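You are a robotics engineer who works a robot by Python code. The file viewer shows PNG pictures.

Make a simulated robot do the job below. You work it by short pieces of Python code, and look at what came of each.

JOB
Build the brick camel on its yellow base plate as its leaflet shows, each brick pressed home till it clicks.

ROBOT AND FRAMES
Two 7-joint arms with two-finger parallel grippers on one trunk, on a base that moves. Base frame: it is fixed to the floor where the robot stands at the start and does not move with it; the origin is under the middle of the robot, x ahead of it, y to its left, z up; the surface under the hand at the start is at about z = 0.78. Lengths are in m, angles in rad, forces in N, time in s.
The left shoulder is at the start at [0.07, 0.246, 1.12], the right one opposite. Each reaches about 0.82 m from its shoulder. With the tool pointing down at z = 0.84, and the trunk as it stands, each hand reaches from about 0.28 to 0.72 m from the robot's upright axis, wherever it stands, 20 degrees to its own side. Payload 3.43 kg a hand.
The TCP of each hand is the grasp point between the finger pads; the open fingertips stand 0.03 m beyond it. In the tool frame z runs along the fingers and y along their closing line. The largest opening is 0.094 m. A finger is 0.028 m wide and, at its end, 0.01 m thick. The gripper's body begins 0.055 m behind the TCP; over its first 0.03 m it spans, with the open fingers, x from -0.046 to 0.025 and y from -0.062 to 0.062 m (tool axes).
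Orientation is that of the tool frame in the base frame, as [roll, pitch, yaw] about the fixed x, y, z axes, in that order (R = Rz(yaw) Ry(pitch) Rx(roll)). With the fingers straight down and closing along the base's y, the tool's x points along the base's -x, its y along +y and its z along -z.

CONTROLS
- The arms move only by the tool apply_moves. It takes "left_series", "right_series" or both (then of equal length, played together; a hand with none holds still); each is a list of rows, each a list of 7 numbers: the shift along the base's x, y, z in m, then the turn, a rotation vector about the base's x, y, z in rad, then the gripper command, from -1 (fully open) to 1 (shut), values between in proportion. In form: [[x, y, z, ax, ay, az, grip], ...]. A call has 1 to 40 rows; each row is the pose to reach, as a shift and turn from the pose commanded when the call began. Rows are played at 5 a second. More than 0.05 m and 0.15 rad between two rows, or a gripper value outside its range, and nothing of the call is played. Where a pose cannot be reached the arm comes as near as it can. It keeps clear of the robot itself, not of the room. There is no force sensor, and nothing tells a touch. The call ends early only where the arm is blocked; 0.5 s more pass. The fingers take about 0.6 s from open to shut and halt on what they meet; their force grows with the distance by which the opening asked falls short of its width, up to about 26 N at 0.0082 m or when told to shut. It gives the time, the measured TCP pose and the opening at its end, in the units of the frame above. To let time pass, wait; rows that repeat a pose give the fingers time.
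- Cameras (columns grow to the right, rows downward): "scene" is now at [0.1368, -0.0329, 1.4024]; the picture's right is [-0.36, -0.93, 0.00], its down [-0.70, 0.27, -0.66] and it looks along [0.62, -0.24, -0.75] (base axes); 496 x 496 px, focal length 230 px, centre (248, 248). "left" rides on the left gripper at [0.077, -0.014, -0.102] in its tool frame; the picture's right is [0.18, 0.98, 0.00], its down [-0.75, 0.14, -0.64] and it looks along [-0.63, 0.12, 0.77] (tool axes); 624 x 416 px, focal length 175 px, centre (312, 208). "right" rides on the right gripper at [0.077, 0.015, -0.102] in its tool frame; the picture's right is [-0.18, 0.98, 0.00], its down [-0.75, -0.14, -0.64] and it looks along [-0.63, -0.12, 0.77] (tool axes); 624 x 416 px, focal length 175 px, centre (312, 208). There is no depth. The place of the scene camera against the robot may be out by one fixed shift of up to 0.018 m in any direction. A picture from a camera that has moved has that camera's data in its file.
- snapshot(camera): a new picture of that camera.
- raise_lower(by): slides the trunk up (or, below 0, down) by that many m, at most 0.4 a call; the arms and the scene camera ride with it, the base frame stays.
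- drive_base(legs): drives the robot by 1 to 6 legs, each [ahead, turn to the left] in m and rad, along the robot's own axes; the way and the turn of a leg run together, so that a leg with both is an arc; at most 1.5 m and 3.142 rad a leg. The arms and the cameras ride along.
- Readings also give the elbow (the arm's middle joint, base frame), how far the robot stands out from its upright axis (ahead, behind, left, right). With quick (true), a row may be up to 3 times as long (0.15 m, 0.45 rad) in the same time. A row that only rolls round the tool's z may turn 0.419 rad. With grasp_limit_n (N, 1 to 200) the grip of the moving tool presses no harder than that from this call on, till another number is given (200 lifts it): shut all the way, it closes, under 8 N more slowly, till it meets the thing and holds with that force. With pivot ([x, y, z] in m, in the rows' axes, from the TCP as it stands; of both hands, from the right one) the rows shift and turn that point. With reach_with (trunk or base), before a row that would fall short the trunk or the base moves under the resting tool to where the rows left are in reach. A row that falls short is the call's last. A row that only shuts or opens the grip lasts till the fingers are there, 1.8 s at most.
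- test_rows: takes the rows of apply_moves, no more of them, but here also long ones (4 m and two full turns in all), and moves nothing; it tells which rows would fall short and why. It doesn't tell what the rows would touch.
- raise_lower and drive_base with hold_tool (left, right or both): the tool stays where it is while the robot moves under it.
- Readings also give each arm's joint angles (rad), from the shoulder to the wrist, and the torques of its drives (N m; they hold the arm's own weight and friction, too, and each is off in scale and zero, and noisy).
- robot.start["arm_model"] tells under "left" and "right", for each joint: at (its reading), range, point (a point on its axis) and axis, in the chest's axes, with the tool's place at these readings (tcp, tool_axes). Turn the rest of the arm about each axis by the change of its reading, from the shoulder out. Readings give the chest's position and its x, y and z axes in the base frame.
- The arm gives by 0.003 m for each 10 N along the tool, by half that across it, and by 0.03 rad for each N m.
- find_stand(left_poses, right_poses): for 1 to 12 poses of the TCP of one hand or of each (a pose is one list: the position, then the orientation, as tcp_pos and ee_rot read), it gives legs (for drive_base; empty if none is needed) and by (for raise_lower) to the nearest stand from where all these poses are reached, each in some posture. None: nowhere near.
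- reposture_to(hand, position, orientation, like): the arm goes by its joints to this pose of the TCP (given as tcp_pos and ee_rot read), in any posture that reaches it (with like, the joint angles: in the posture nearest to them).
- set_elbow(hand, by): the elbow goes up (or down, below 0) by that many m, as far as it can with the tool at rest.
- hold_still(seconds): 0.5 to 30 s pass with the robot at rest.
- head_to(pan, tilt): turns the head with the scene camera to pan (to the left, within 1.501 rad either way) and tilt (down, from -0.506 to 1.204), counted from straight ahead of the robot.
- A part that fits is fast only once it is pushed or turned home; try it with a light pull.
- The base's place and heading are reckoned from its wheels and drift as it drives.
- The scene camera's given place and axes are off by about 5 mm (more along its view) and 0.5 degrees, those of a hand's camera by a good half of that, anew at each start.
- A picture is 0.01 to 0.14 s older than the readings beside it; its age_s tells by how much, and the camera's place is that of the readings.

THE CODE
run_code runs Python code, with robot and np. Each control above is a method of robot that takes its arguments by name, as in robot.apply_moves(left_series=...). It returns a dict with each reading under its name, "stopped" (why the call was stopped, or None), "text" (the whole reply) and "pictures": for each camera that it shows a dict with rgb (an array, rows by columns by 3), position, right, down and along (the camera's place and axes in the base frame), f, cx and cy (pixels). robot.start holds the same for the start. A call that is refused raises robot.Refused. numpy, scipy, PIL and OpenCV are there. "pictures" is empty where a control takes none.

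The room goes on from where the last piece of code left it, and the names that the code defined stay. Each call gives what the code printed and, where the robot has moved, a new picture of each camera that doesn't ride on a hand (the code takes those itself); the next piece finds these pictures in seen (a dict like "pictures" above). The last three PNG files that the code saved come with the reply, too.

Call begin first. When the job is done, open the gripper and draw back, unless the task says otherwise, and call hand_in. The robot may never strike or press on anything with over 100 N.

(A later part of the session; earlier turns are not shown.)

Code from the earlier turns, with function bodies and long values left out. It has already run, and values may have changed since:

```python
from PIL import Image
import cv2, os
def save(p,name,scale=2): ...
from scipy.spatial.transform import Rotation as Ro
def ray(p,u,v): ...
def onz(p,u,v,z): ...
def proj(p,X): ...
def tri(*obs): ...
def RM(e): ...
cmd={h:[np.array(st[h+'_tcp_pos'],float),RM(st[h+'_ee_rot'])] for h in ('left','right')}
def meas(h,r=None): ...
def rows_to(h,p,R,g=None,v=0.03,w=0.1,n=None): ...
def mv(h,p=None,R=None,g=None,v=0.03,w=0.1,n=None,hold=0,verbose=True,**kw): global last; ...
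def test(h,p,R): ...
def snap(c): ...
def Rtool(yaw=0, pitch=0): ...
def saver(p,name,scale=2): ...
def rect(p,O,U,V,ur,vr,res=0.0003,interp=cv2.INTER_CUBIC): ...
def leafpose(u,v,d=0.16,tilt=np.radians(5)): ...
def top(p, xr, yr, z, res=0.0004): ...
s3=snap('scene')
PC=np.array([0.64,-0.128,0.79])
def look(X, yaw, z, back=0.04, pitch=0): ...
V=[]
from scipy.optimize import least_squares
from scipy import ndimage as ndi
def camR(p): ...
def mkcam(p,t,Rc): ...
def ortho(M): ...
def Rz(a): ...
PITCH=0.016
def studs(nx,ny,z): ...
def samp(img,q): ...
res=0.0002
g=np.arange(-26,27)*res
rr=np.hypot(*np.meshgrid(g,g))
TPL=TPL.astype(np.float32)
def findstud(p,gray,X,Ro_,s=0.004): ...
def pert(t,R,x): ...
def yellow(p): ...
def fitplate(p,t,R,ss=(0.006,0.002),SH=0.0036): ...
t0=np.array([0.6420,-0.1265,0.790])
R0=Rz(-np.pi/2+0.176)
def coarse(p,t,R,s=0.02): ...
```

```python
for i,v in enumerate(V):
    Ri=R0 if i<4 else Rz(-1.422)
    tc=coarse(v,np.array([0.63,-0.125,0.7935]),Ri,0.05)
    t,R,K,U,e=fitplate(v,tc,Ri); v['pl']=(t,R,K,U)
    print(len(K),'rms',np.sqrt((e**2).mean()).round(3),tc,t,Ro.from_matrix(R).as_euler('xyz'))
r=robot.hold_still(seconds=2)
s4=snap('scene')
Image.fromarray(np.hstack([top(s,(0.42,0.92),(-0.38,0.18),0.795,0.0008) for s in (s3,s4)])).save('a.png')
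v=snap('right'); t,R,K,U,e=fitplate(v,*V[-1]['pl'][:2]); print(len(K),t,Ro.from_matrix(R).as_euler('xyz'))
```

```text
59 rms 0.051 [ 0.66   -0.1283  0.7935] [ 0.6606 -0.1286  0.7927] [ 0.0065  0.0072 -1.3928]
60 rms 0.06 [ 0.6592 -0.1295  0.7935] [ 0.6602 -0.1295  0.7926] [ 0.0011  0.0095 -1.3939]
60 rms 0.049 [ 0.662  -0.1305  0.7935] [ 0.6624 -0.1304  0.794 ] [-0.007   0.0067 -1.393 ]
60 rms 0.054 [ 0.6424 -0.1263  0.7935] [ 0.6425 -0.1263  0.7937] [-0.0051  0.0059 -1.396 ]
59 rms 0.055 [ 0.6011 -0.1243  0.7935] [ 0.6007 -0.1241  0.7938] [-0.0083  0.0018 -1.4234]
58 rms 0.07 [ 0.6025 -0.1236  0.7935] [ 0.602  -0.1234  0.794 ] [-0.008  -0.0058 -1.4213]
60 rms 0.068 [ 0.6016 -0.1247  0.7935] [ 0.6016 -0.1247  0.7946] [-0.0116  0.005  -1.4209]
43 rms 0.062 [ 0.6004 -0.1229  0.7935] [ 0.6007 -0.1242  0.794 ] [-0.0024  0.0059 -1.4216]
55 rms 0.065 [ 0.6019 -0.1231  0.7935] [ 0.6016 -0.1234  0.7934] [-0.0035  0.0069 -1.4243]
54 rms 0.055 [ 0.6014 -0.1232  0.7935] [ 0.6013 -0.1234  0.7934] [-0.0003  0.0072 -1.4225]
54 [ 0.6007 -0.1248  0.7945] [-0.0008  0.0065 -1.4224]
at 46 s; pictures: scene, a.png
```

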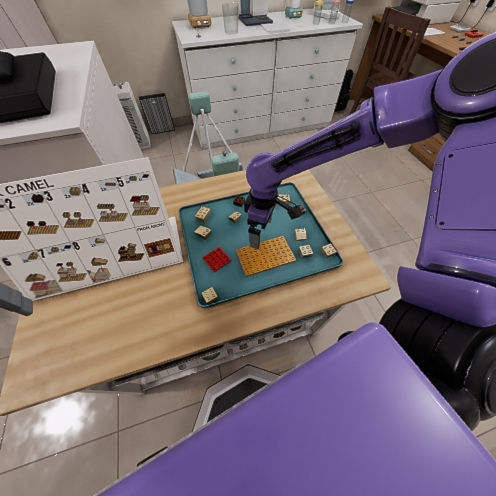

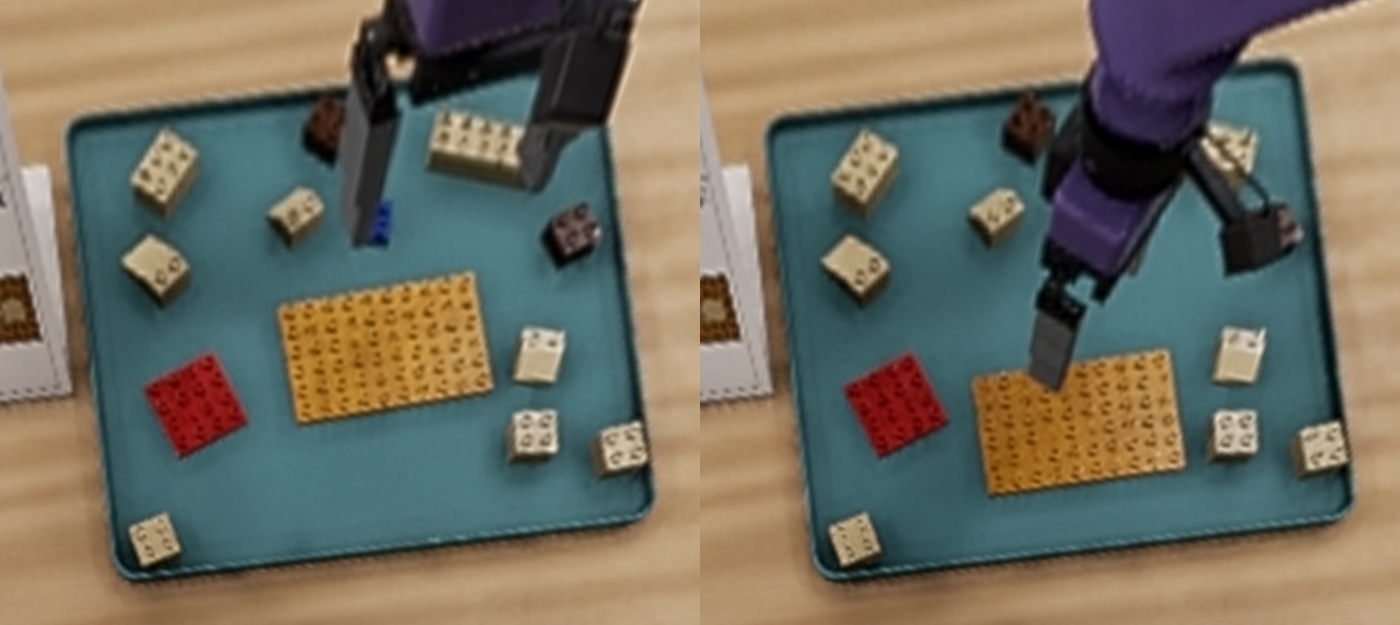

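```python
cm=[]
for yaw,z,back in [(0.16,0.90,0.05),(0.9,0.90,0.05),(1.73,0.90,0.06),(1.73,0.86,0.07)]: cm.append(look(PC,yaw,z,back))
for yaw,z,back,pitch in [(2.5,0.88,0.05,0),(3.3,0.89,0.05,0),(2.5,0.95,0.03,0),(1.73,0.95,0.07,0.25),(1.73,0.88,0.0,-0.25),(1.0,0.87,0.06,0)]:
    p,R=look(PC,yaw,z,back,pitch)
    if pitch<0: p=p-np.array([np.cos(yaw),np.sin(yaw),0])*0.06
    if pitch>0: p=p+np.array([np.cos(yaw),np.sin(yaw),0])*0.04
    cm.append((p,R))
for v,c in zip(V,cm): v['cmd']=c
RC0=ortho(np.mean([v['tcp'][1].T@camR(v) for v in V],0)); TC0=np.mean([v['tcp'][1].T@(v['position']-v['tcp'][0]) for v in V],0)
print(TC0,RC0)
def rel(v):
    t,R=v['pl'][:2]; Rc=ortho(camR(v)); return Rc.T@(t-v['position']),Rc.T@R
def tcpavg(v):
    p,R=v['tcp']; R2=ortho(camR(v))@RC0.T; p2=v['position']-R2@TC0
    return (p+p2)/2,ortho(R+R2)
idx=[0,1,2,4,5,6,7,8,9]
def cal(x,mode,ret=False):
    tc,Rc=pert(TC0,RC0,x[:6]); out=[]
    for i in idx:
        v=V[i]; tp,Rp=rel(v); tp=tp*(1+x[13])
        if mode=='cmd':
            p,R=v['cmd']; p=p+np.array([-0.0009,-0.0022,-0.0004]); R=Ro.from_rotvec(x[14:17]).as_matrix()@R
        else: p,R=tcpavg(v)
        t=p+R@(tc+Rc@tp); Rw=R@Rc@Rp
        a=x[6:9] if i<3 else x[9:12]
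        out.append(np.r_[(t-[a[0],a[1],x[12]])*1000,Ro.from_matrix(Rw@Rz(a[2]).T).as_rotvec()*300])
    if ret: return np.array(out)
    return np.r_[np.ravel(out),x[14:17]*10,x[:3]*100]
for mode in ('read','cmd'):
    x0=np.r_[np.zeros(6),0.661,-0.129,-1.393,0.601,-0.124,-1.422,0.7935,0,0,0,0]
    so=least_squares(cal,x0,args=(mode,)); print(mode,so.x); print(cal(so.x,mode,True).round(2))
# focal check
for v in V[:5]:
    t,R,K,U=v['pl']; S=studs(10,6,0.0036)
    def fn(x):
        t2,R2=pert(t,R,x); q=dict(v); q['f']=175.1+x[6]; return (proj(q,t2+S[K]@R2.T)-U).ravel()
    so=least_squares(fn,np.zeros(7),x_scale=[.001]*3+[.01]*3+[1]); print(so.x[6],np.sqrt((so.fun**2).mean()))
```

```text
[ 0.0775  0.0154 -0.1012] [[-0.1834 -0.7542 -0.6305]
 [ 0.983  -0.1405 -0.1179]
 [ 0.0003 -0.6415  0.7672]]
read [-0.0017  0.0006  0.0007  0.0052  0.0071  0.0026  0.6628 -0.1289 -1.396   0.6017 -0.1232 -1.4248  0.7907  0.009   0.      0.      0.    ]
[[-0.26  0.27 -0.87  0.52  0.21  0.1 ]
 [-0.38  0.25 -0.19  0.3   0.11 -0.09]
 [ 0.64 -0.53  0.33 -0.29  0.64 -0.  ]
 [-0.14 -0.13  0.28  0.06 -0.42 -0.11]
 [-0.51  0.37  0.09 -0.21  0.    0.21]
 [ 0.08 -0.52 -0.33  0.91  1.16  0.05]
 [-0.07 -0.05  0.72  0.14 -0.81 -0.06]
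 [ 0.03  0.08  0.01 -0.13 -0.45 -0.11]
 [ 0.6   0.26 -0.04 -0.7   0.04  0.03]]
cmd [-0.0019  0.001   0.0028  0.003   0.0078  0.0072  0.6633 -0.1279 -1.3752  0.6019 -0.124  -1.4015  0.7889  0.0068  0.0014  0.0003  0.0292]
[[-0.2  -0.15 -0.98  0.15  0.26 -0.23]
 [ 0.04  0.37  0.2  -0.07  0.21 -0.29]
 [ 0.15 -0.22  0.3  -0.7   0.58  0.51]
 [-0.03 -0.25 -0.06 -0.04 -0.91  0.32]
 [-0.01  0.42  0.26 -0.22 -0.76  0.06]
 [-0.27 -0.43  0.29  0.77  2.25 -1.01]
 [ 0.35  0.13 -0.16  0.38 -0.4   0.05]
 [-0.25  0.09 -0.19 -0.3  -0.67  0.55]
 [ 0.21  0.04  0.34  0.09 -0.54  0.03]]
-0.019715066469470247 0.05109574768188705
0.4972664739332236 0.058533383702433855
0.1905870303083854 0.0486478544480006
0.2098288733038012 0.05332431991598129
-0.11047520797305703 0.05469755878022638
at 46 s; pictures: none, as the robot has not moved
```

```python
def cal2(x):
    return np.r_[cal(x,'read'),x[13]*1e4]
so=least_squares(cal2,np.r_[np.zeros(6),0.661,-0.129,-1.393,0.601,-0.124,-1.422,0.7935,0,0,0,0]); print(so.x); XC=so.x
TC,RC=pert(TC0,RC0,so.x[:6]); print(TC)
ZP=so.x[12]
PL=[np.array([so.x[9],so.x[10],ZP]),Rz(so.x[11])]
PLA=[np.array([so.x[6],so.x[7],ZP]),Rz(so.x[8])]
def anchored(v,pl):
    tp,Rp=rel(v); Rc=pl[1]@Rp.T
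    return mkcam(v,pl[0]-Rc@tp,Rc)
VA=[anchored(V[i],PLA if i<3 else PL) for i in idx]
offs=[];
for i,va in zip(idx,VA):
    R=camR(va)@RC.T; p=va['position']-R@TC
    offs.append(np.r_[p-V[i]['cmd'][0],Ro.from_matrix(R@V[i]['cmd'][1].T).as_rotvec()])
offs=np.array(offs); print(offs.mean(0),offs.std(0))
ims=[top(VA[k],(0.44,0.88),(-0.37,0.13),ZP+0.0165,0.00037) for k in (0,5,8)]
for n,im in zip('abc',ims): Image.fromarray(im).save(n+'.png')
```

```text
[-0.0021  0.0004  0.0009  0.0052  0.0071  0.0023  0.6625 -0.129  -1.3958  0.602  -0.1233 -1.4246  0.7923  0.      0.      0.      0.    ]
[ 0.0754  0.0159 -0.1003]
[-0.0012 -0.0023 -0.0004  0.0007  0.0016  0.0021] [0.0004 0.0007 0.0004 0.002  0.0032 0.002 ]
at 46 s; pictures: a.png, b.png, c.png
```

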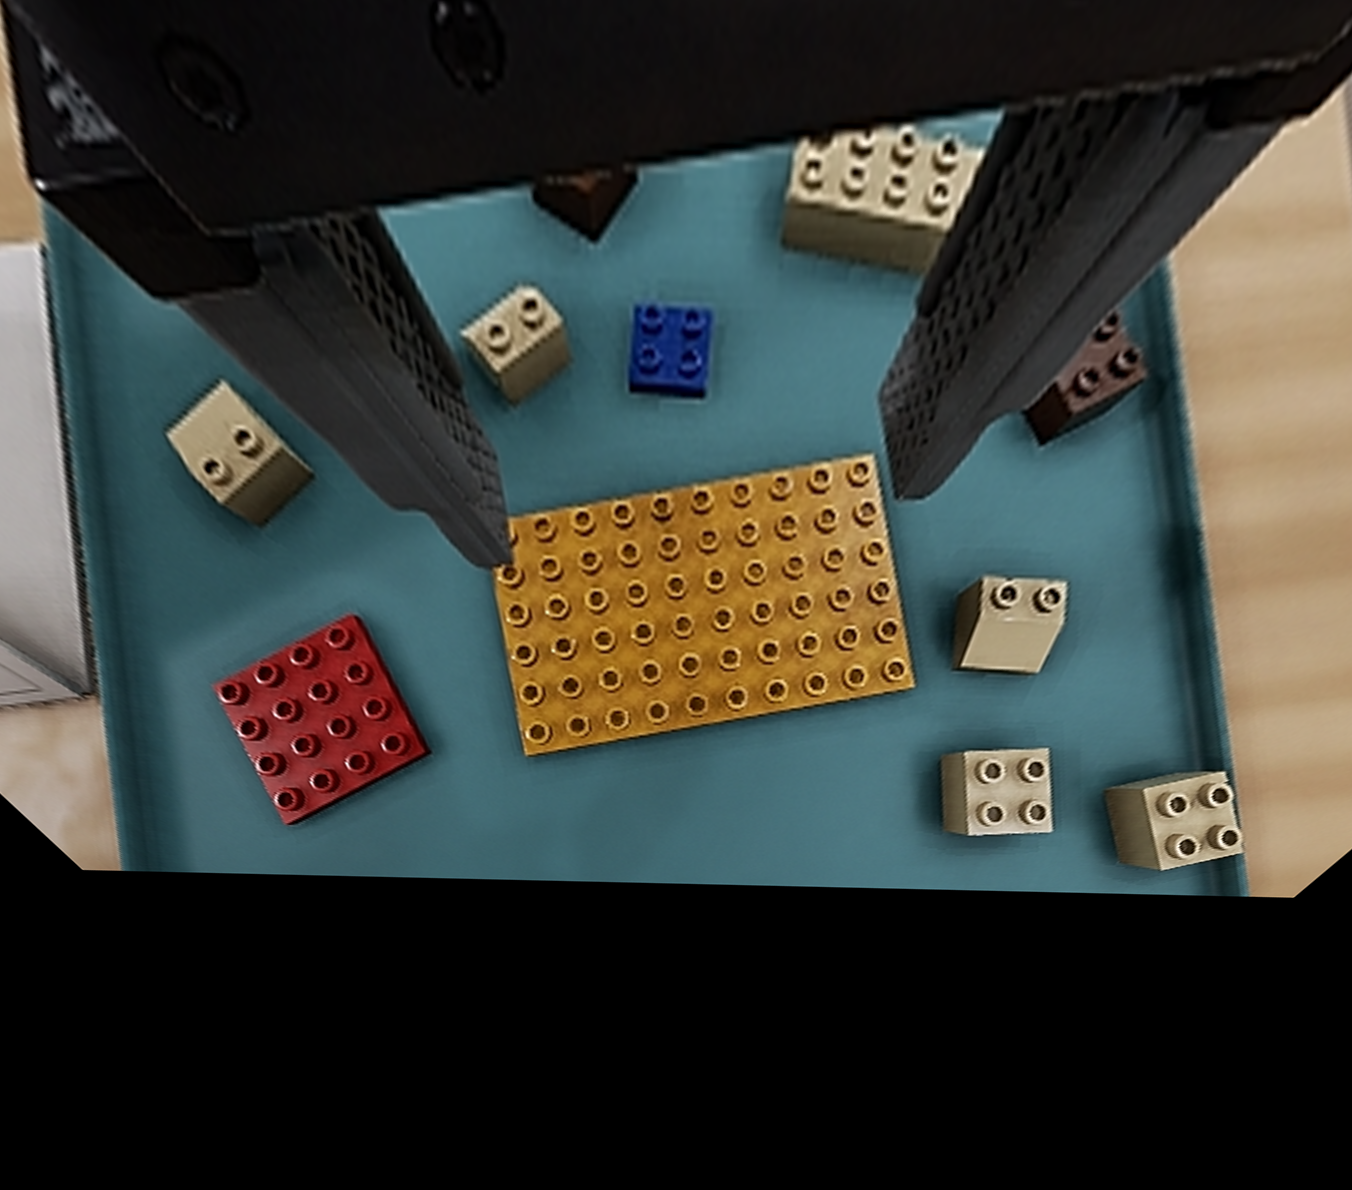

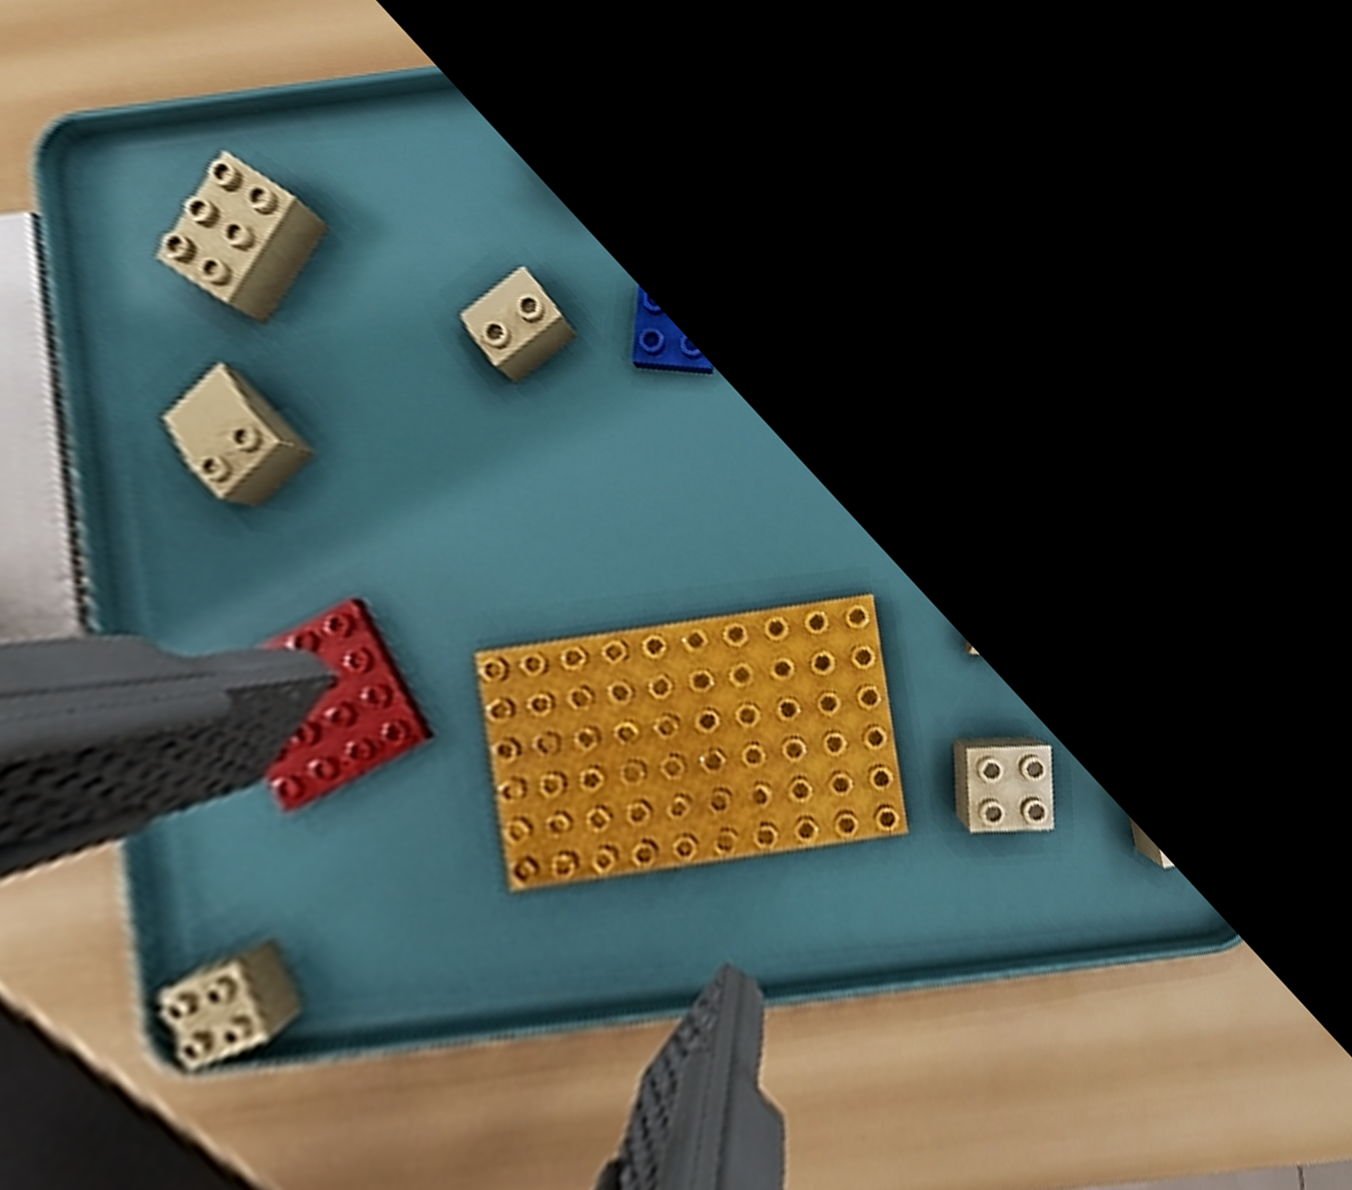

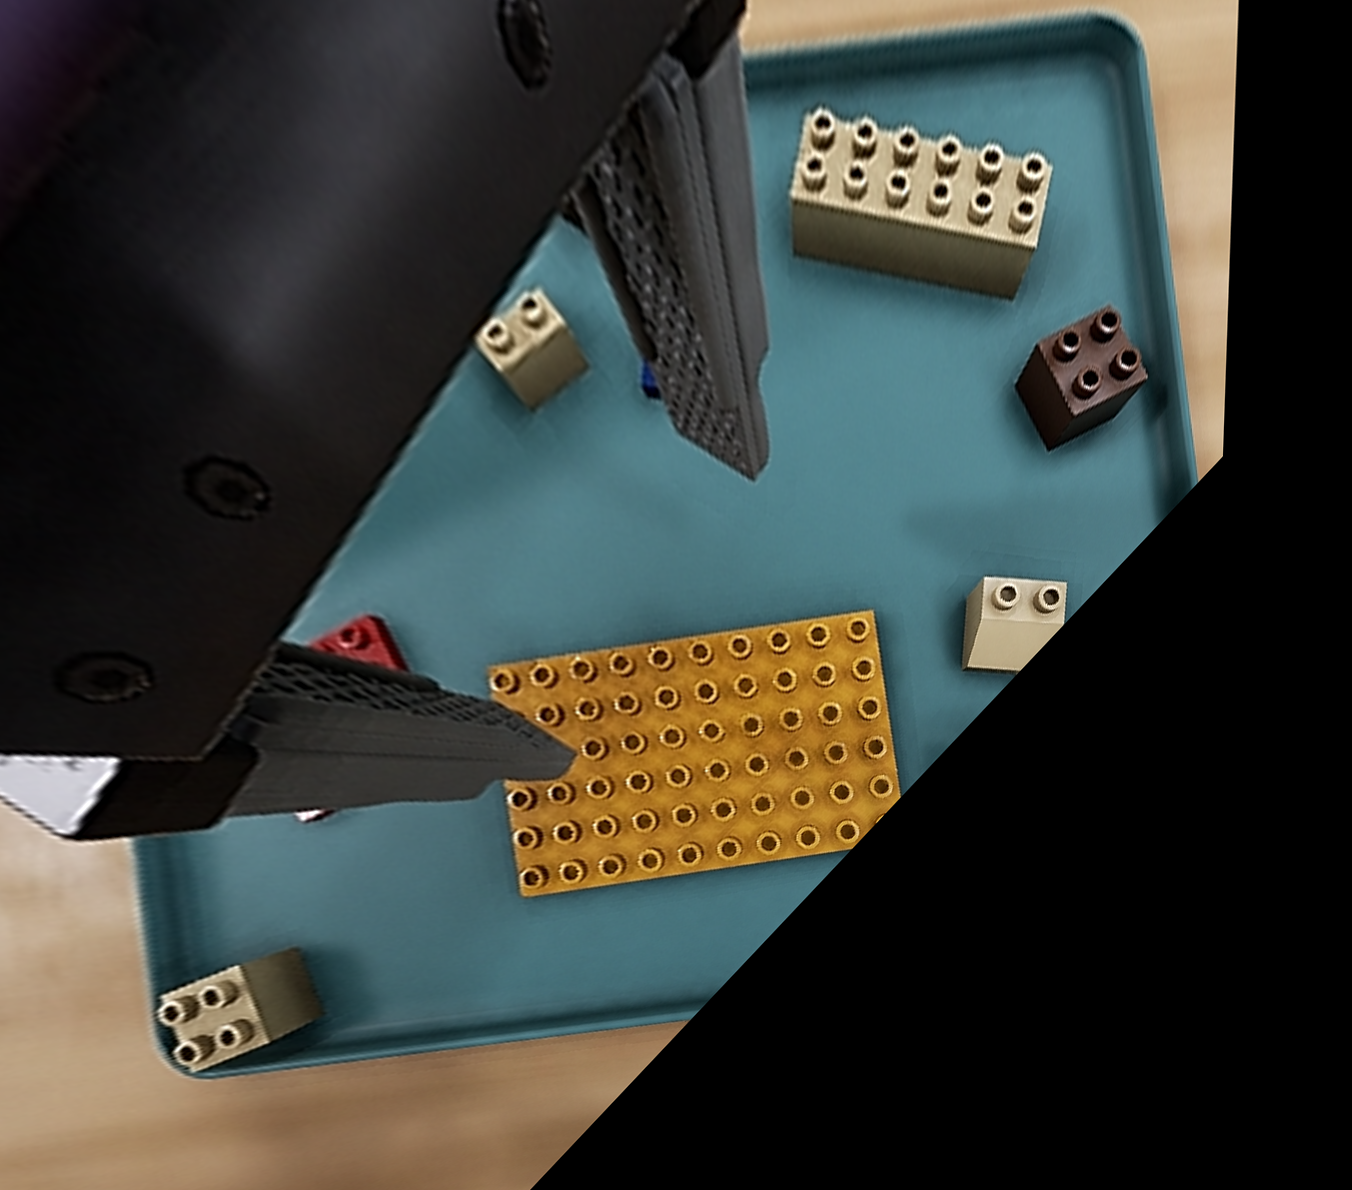

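```python
BH=0.0192; PH=0.0064; SH=0.0036; ZT=ZP-PH
def model(nx,ny,h,slope=False):
    a=nx*0.008-0.0001;b=ny*0.008-0.0001
    S=studs(nx,ny,h+SH)
    if slope:
        S=S[:ny]; prof=[(-a,0),(a,0),(a,0.0036),(-a+0.016,h),(-a,h)]
    else: prof=[(-a,0),(a,0),(a,h),(-a,h)]
    n=len(prof); Vx=np.array([[x,s*b,z] for s in(-1,1) for x,z in prof])
    F=[list(range(n)),list(range(2*n-1,n-1,-1))]+[[i,i+n,(i+1)%n+n,(i+1)%n] for i in range(n)]
    return dict(S=S,V=Vx,F=F,h=h,nx=nx,ny=ny)
B={}
def addb(n,m,x,y,yaw): B[n]=dict(m=m,t=np.array([x,y,ZT]),R=Rz(yaw))
m22=model(2,2,BH)
addb('2x6',model(6,2,BH),0.8177,-0.2117,-1.772); addb('brB',m22,0.7498,-0.276,-1.057); addb('slB',model(2,2,BH,True),0.6515,-0.250,3.095)
addb('tanA',m22,0.5875,-0.2444,-1.548); addb('tanB',m22,0.5766,-0.3142,-1.36); addb('tanC',m22,0.5011,0.056,-1.21)
addb('2x3',model(3,2,BH),0.7982,0.0493,-0.585); addb('head',model(3,2,BH,True),0.7246,0.0563,0.738); addb('slA',model(2,2,BH,True),0.768,-0.0545,0.639)
va=VA[0]
def fromtop(px,py,z,va=va):
    X=np.array([0.88-py*0.00037,0.13-px*0.00037,ZP+0.0165]); return onz(va,*proj(va,X),z)
c=fromtop(312,718,ZP+SH); addb('red',model(4,4,PH),c[0],c[1],np.arctan2(-106,55))
c=fromtop(670.5,338.5,ZP+SH); addb('blue',model(2,2,PH),c[0],c[1],np.arctan2(-40,-2))
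va=VA[2]
q=np.array([[924,457],[956,468],[924,475],[957,487]])
Xs=np.array([onz(va,624-u/2,416-v/2,ZT+BH+SH) for u,v in q]); print(Xs)
d=Xs[1]+Xs[3]-Xs[0]-Xs[2]; addb('brA',m22,*Xs.mean(0)[:2],np.arctan2(d[1],d[0]))
def gray(p):
    if 'g' not in p: p['g']=p['rgb'].astype(np.float32).max(2)
    return p['g']
def fitb(b,views,free_z=False,ss=(0.004,0.0015),thr=0.12,verbose=True):
    t,R=b['t'].copy(),b['R'].copy(); S=b['m']['S']
    for s in ss:
        ob=[]
        for p in views:
            for sx in S:
                X=t+R@sx
                if (X-p['position'])@p['along']<0.03: continue
                f=findstud(p,gray(p),X,R,s)
                if f and f[1]>thr: ob.append((p,sx,f[0],f[1]))
        if len(ob)<2: print('too few studs'); return None
        def ap(x): return t+np.array([x[0],x[1],x[3]*free_z]),Rz(x[2])@R
        def fn(x):
            t2,R2=ap(x); return np.r_[np.ravel([proj(p,t2+R2@sx)-u for p,sx,u,_ in ob]),x[3]*1e-3]
        so=least_squares(fn,np.zeros(4),loss='cauchy',f_scale=0.3,x_scale=[.001,.001,.05,.001]); t,R=ap(so.x)
    e=np.abs(so.fun[:-1])
    if verbose: print('  n',len(ob),'med',np.median(e).round(2),'max',e.max().round(2),'t',t,'dz mm',round((t[2]-b['t'][2])*1000,2),'yaw',round(yawof(R),4))
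    return dict(m=b['m'],t=t,R=R)
def yawof(R): return np.arctan2(R[1,0],R[0,0])
for n,b in B.items():
    print(n); f=fitb(b,VA,True)
    f=fitb(b,VA,False)
    if f: B[n]=f
def overlay(p,objs,box=None,sc=4,rot=True,gam=1.0):
    if box is None: box=(0,0,624,416)
    x0,y0,x1,y1=[int(round(b)) for b in box]; x0=max(x0,0);y0=max(y0,0);x1=min(x1,p['rgb'].shape[1]);y1=min(y1,p['rgb'].shape[0])
    im=cv2.resize(p['rgb'][y0:y1,x0:x1],None,fx=sc,fy=sc,interpolation=cv2.INTER_CUBIC)
    if gam!=1: im=(255*(im/255.)**gam).astype(np.uint8)
    def P(X): return np.round(((proj(p,X)-[x0,y0])*sc-0.5)*16).astype(np.int32)
    for b in objs:
        W=b['t']+b['m']['V']@b['R'].T; col=b.get('col',(0,255,0))
        if ((W-p['position'])@p['along']).min()<0.02: continue
        for f in b['m']['F']:
            n=np.cross(W[f[1]]-W[f[0]],W[f[2]]-W[f[1]])
            if n@(p['position']-W[f[0]])>0: cv2.polylines(im,[P(W[f])],True,col,1,cv2.LINE_AA,4)
        an=np.linspace(0,2*np.pi,24,endpoint=False)
        for s in b['m']['S']:
            cv2.polylines(im,[P(b['t']+(s+0.0047*np.c_[np.cos(an),np.sin(an),0*an])@b['R'].T)],True,col,1,cv2.LINE_AA,4)
    return im[::-1,::-1] if rot else im
mP=model(10,6,PH)
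def plobj(pl): return dict(m=mP,t=pl[0]-pl[1][:,2]*PH,R=pl[1])
Image.fromarray(overlay(VA[8],list(B.values())+[plobj(PL)],(20,0,360,200),4)).save('a.png')
Image.fromarray(overlay(VA[5],list(B.values())+[plobj(PL)],(60,0,400,250),4)).save('b.png')
Image.fromarray(overlay(VA[2],list(B.values())+[plobj(PLA)],(20,0,360,260),4)).save('c.png')
```

```text
[[ 0.8311 -0.0713  0.8087]
 [ 0.8467 -0.0799  0.8087]
 [ 0.8234 -0.0845  0.8087]
 [ 0.8388 -0.0932  0.8087]]
2x6
  n 49 med 0.09 max 0.48 t [ 0.8197 -0.212   0.7854] dz mm -0.49 yaw -1.7725
  n 49 med 0.12 max 0.65 t [ 0.8191 -0.2119  0.7859] dz mm 0.0 yaw -1.7743
brB
  n 10 med 0.21 max 0.71 t [ 0.7513 -0.2769  0.786 ] dz mm 0.14 yaw -1.0964
  n 10 med 0.11 max 0.91 t [ 0.7518 -0.2773  0.7859] dz mm 0.0 yaw -1.0952
slB
  n 8 med 0.16 max 0.68 t [ 0.652  -0.2505  0.7857] dz mm -0.18 yaw 3.07
  n 8 med 0.15 max 0.64 t [ 0.652  -0.2504  0.7859] dz mm 0.0 yaw 3.0703
tanA
  n 17 med 0.07 max 0.57 t [ 0.5872 -0.2452  0.786 ] dz mm 0.05 yaw -1.5343
  n 17 med 0.06 max 0.58 t [ 0.5872 -0.2452  0.7859] dz mm 0.0 yaw -1.5344
tanB
  n 8 med 0.1 max 0.6 t [ 0.5763 -0.3152  0.7861] dz mm 0.16 yaw -1.3578
  n 8 med 0.09 max 0.63 t [ 0.5762 -0.3153  0.7859] dz mm 0.0 yaw -1.3579
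tanC
  n 16 med 0.11 max 0.5 t [0.5008 0.0557 0.7862] dz mm 0.29 yaw -1.192
  n 16 med 0.1 max 0.45 t [0.5006 0.056  0.7859] dz mm 0.0 yaw -1.1921
2x3
  n 19 med 0.09 max 0.27 t [0.7995 0.0513 0.7849] dz mm -0.98 yaw -0.5791
  n 19 med 0.16 max 0.32 t [0.7988 0.0502 0.7859] dz mm 0.0 yaw -0.5804
head
  n 11 med 0.11 max 0.39 t [0.7249 0.0579 0.7859] dz mm -0.02 yaw 0.7548
  n 11 med 0.11 max 0.38 t [0.7249 0.0579 0.7859] dz mm 0.0 yaw 0.7547
slA
  n 15 med 0.06 max 0.31 t [ 0.7683 -0.0547  0.7864] dz mm 0.55 yaw 0.6569
  n 15 med 0.11 max 0.34 t [ 0.7686 -0.0544  0.7859] dz mm 0.0 yaw 0.6573
red
  n 85 med 0.17 max 0.63 t [0.6166 0.0251 0.7857] dz mm -0.24 yaw -1.0885
  n 85 med 0.17 max 0.62 t [0.6166 0.0249 0.7859] dz mm 0.0 yaw -1.0886
blue
  n 20 med 0.07 max 1.03 t [ 0.7668 -0.1175  0.7866] dz mm 0.66 yaw -1.6648
  n 19 med 0.09 max 0.4 t [ 0.7672 -0.1173  0.7859] dz mm 0.0 yaw -1.663
brA
  n 15 med 0.13 max 0.19 t [ 0.8357 -0.0819  0.7863] dz mm 0.42 yaw -0.5874
  n 15 med 0.11 max 0.21 t [ 0.8361 -0.0817  0.7859] dz mm 0.0 yaw -0.5871
at 46 s; pictures: a.png, b.png, c.png
```

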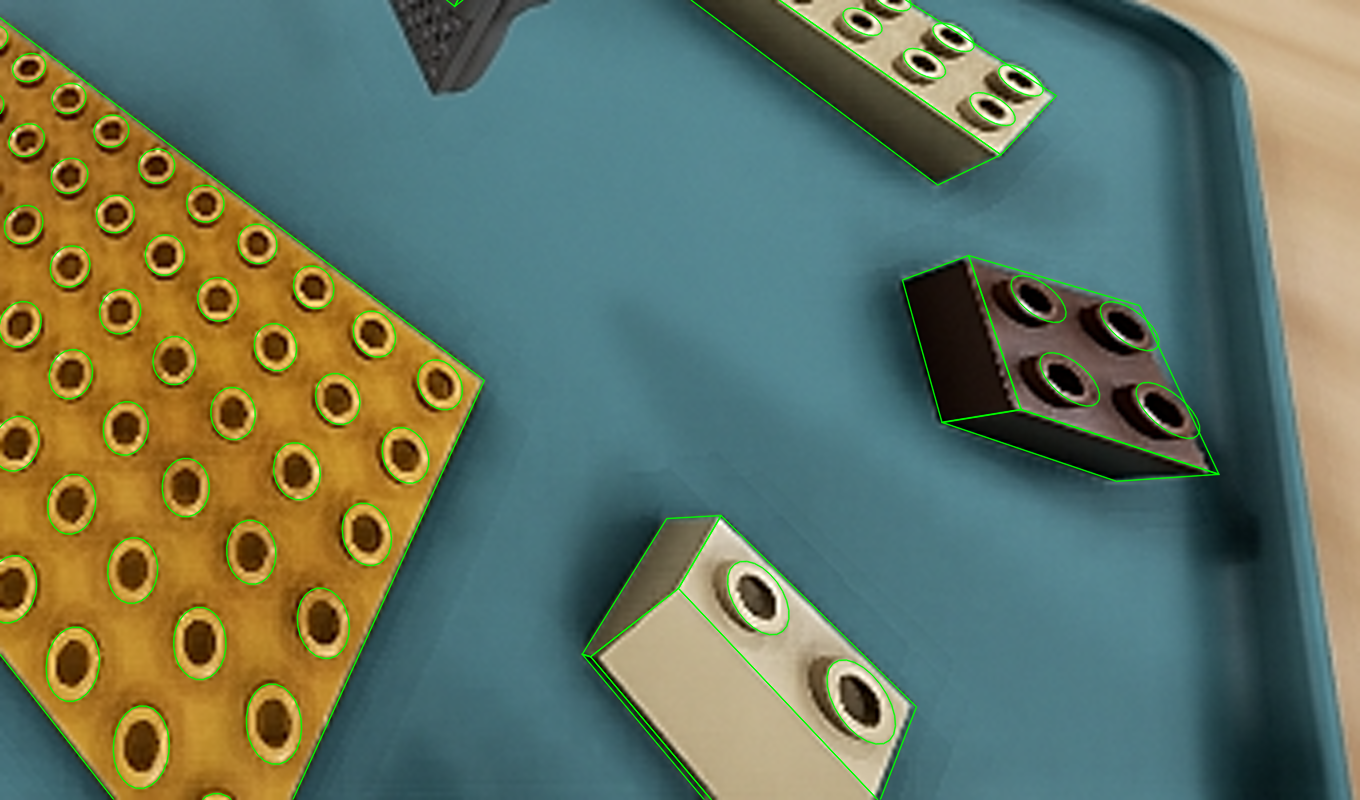

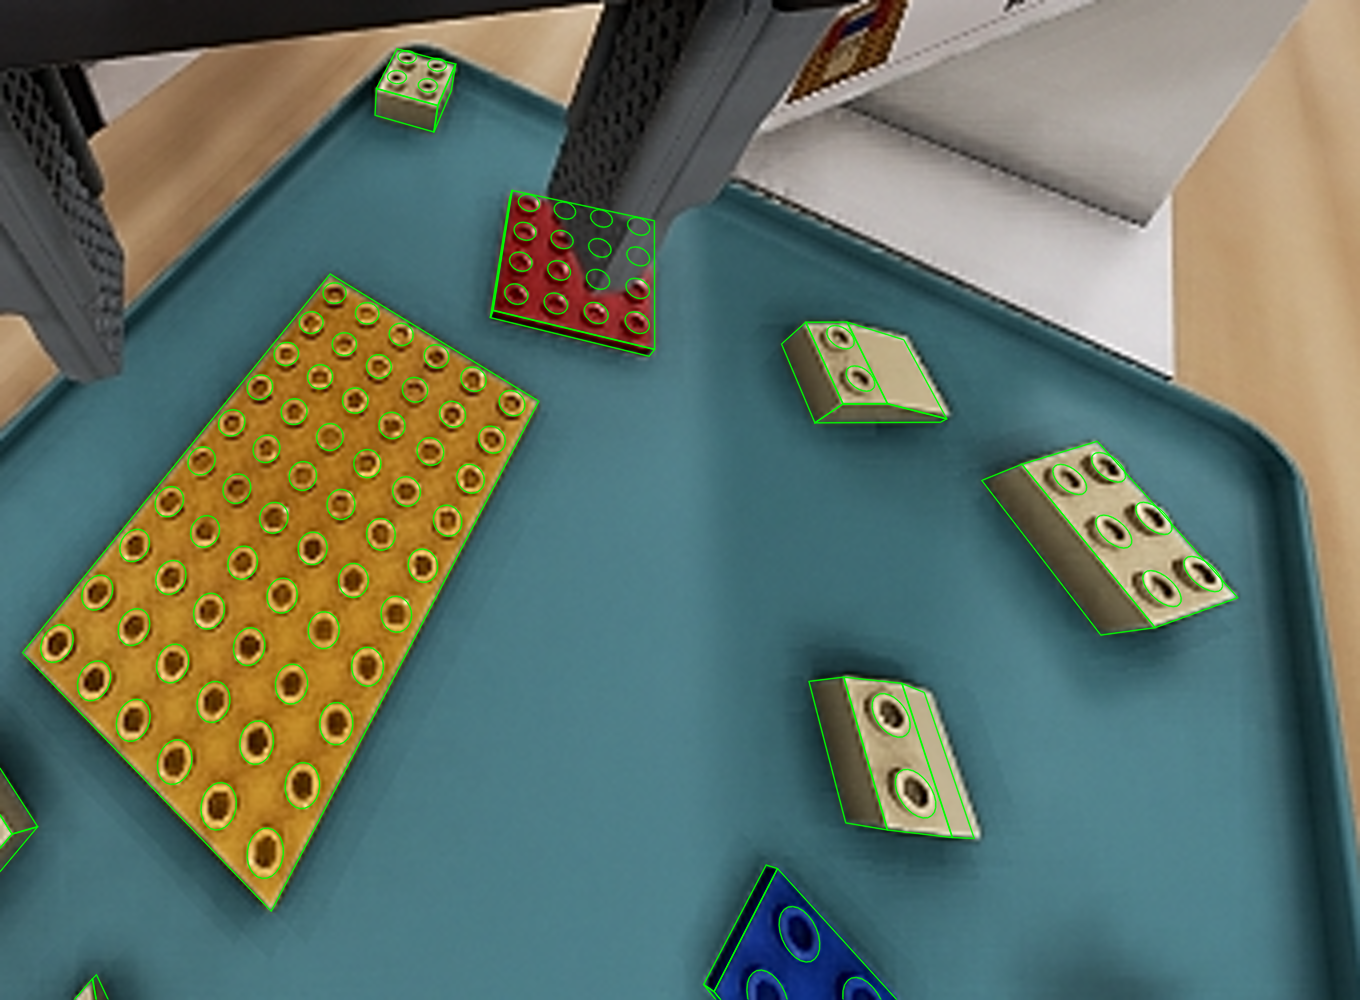

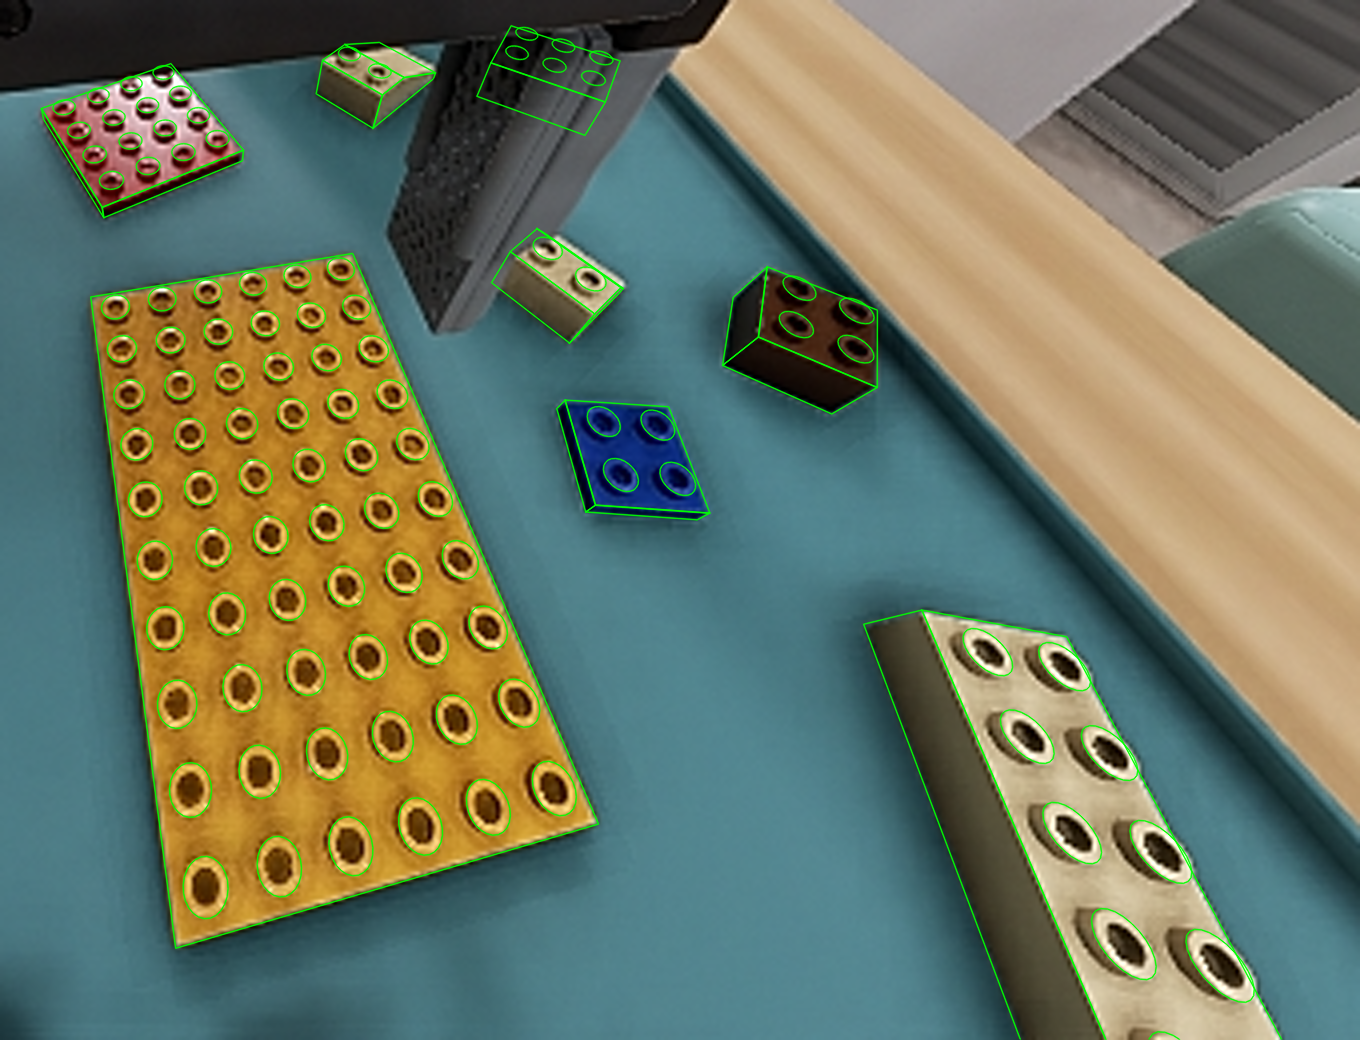

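```python
cmd['right'][0]=cmd['right'][0]+offs.mean(0)[:3]
cmd['right'][1]=Ro.from_rotvec(offs.mean(0)[3:]).as_matrix()@cmd['right'][1]
def camat(p,pose):
    return mkcam(p,pose[0]+pose[1]@TC,pose[1]@RC)
def shot():
    p=snap('right'); p['cmd']=(cmd['right'][0].copy(),cmd['right'][1].copy()); return camat(p,p['cmd'])
mv('right',[0.56,-0.02,0.90],Rtool(1.73),hold=1)
mv('right',[0.515,0.08,0.88],Rtool(1.73),hold=2); c1=shot()
mv('right',[0.51,0.05,0.86],Rtool(2.9),w=0.14,hold=2); c2=shot()
saver(c1,'a.png');saver(c2,'b.png')
Image.fromarray(np.hstack([top(c,(0.45,0.56),(0.0,0.11),0.797,0.00017) for c in (c1,c2)])).save('c.png')
```

```text
right pos [ 0.5604 -0.0213  0.9002] err mm [ 0.4 -1.3  0.2] rot err [ 0.0039  0.0012 -0.0044] w 0.0939 t 48.7
right pos [0.5152 0.0784 0.8793] err mm [ 0.2 -1.6 -0.7] rot err [-0.0011  0.0002 -0.0044] w 0.0939 t 50.3
right pos [0.5109 0.0485 0.8608] err mm [ 0.9 -1.5  0.8] rot err [ 0.0015  0.0037 -0.0044] w 0.0939 t 52.6
at 53 s; pictures: scene, a.png, b.png, c.png
```

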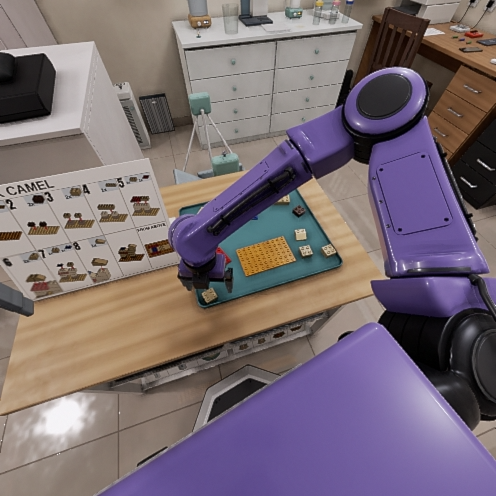

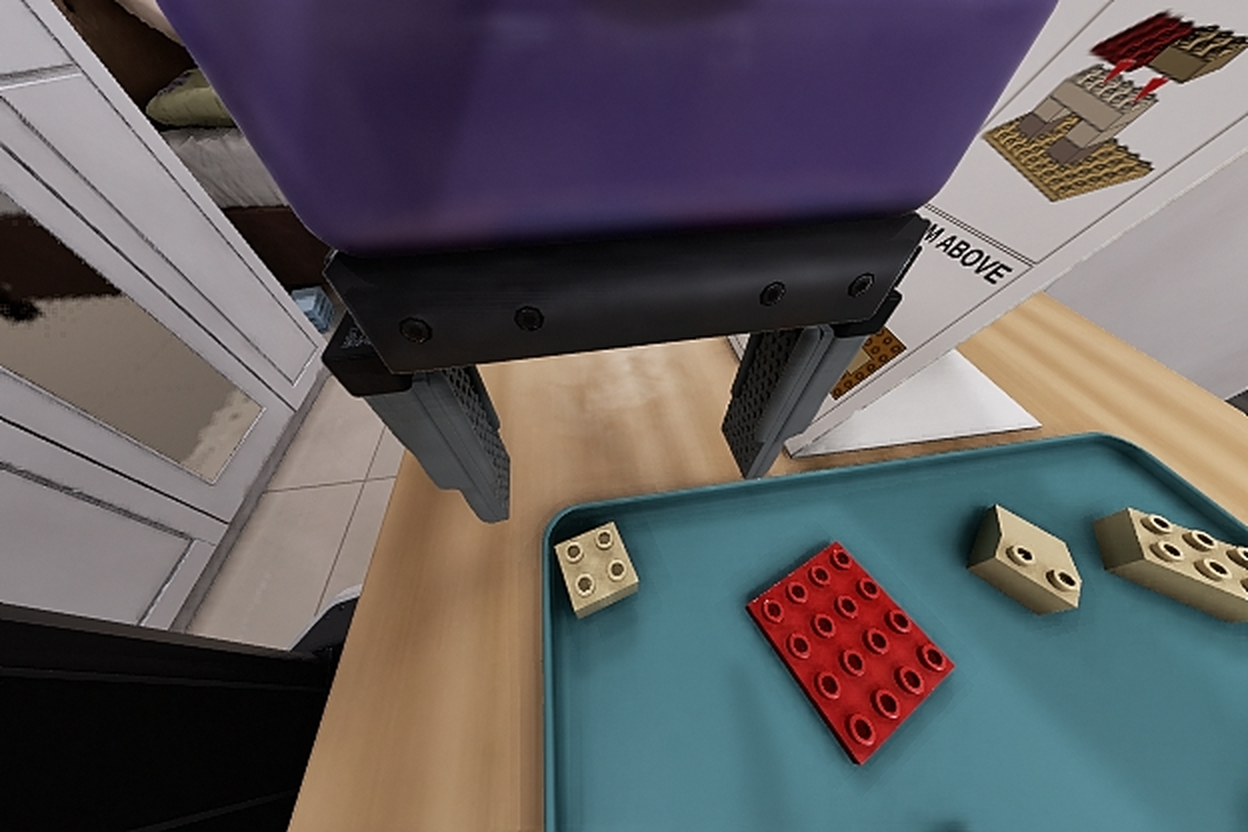

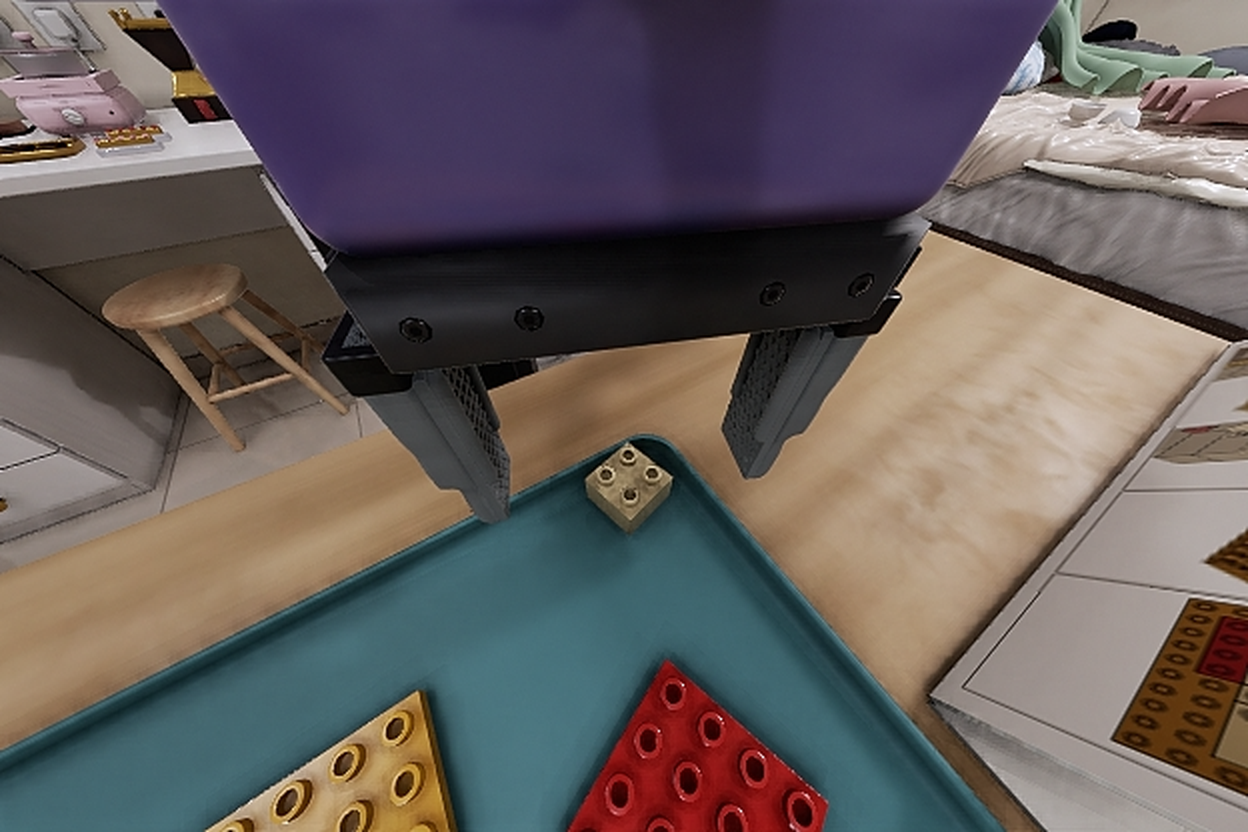

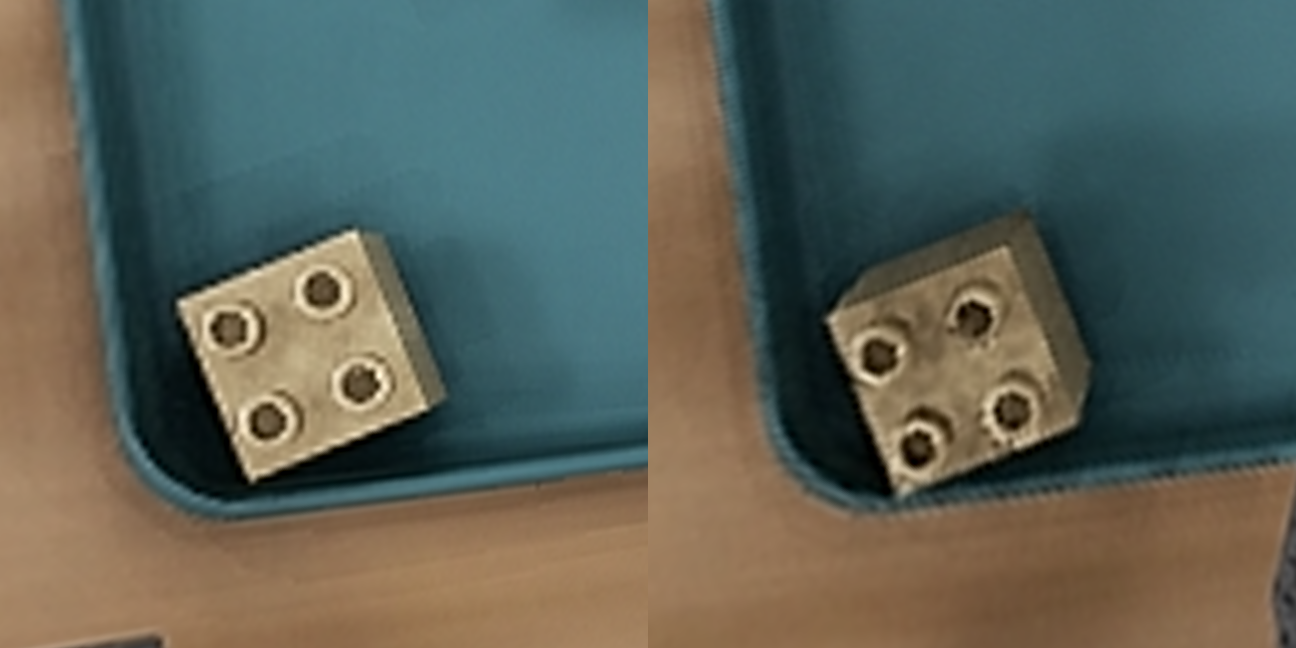

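```python
def toolcam(p): return mkcam(p,TC,RC)
def gw(w): return float(np.clip(1-2*w/0.094,-1,1))
pc=toolcam(c1)
def fing(w):
    out=[]
    for s in(-1,1):
        m=model(2,2,BH); m=dict(m); 
        Vx=np.array([[x,y,z] for y in sorted([s*w/2,s*(w/2+0.01)]) for x,z in [(-0.014,0.01),(0.014,0.01),(0.014,0.03),(-0.014,0.03)]])
        m['V']=Vx;m['S']=[]
        out.append(dict(m=m,t=np.zeros(3),R=np.eye(3),col=(255,0,0)))
    return out
Image.fromarray(overlay(pc,fing(0.094),(220,140,400,240),7,gam=0.7)).save('a.png')
mv('right',[0.56,-0.02,0.92],Rtool(2.046),w=0.14)
b=B['brB']; yw=yawof(b['R'])+np.pi
mv('right',[b['t'][0],b['t'][1],0.92],Rtool(yw),g=gw(0.046),v=0.04)
mv('right',[b['t'][0],b['t'][1],0.855],hold=2)
h1=shot(); f=fitb(b,[h1])
Image.fromarray(overlay(h1,[f],(200,90,420,240),6,gam=0.7)).save('b.png')
```

```text
right pos [ 0.5598 -0.0213  0.9203] err mm [-0.2 -1.3  0.3] rot err [-0.0007  0.0014 -0.0014] w 0.0939 t 54.6
right pos [ 0.752  -0.2768  0.9202] err mm [0.248  0.5484 0.2   ] rot err [ 0.0024  0.0019 -0.0008] w 0.046 t 57.0
right pos [ 0.7526 -0.2768  0.8549] err mm [ 0.848   0.5484 -0.1   ] rot err [-0.0002 -0.0019  0.0002] w 0.046 t 58.5
  n 4 med 0.03 max 0.1 t [ 0.752  -0.2771  0.7859] dz mm 0.0 yaw -1.0964
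at 58 s; pictures: scene, a.png, b.png
```

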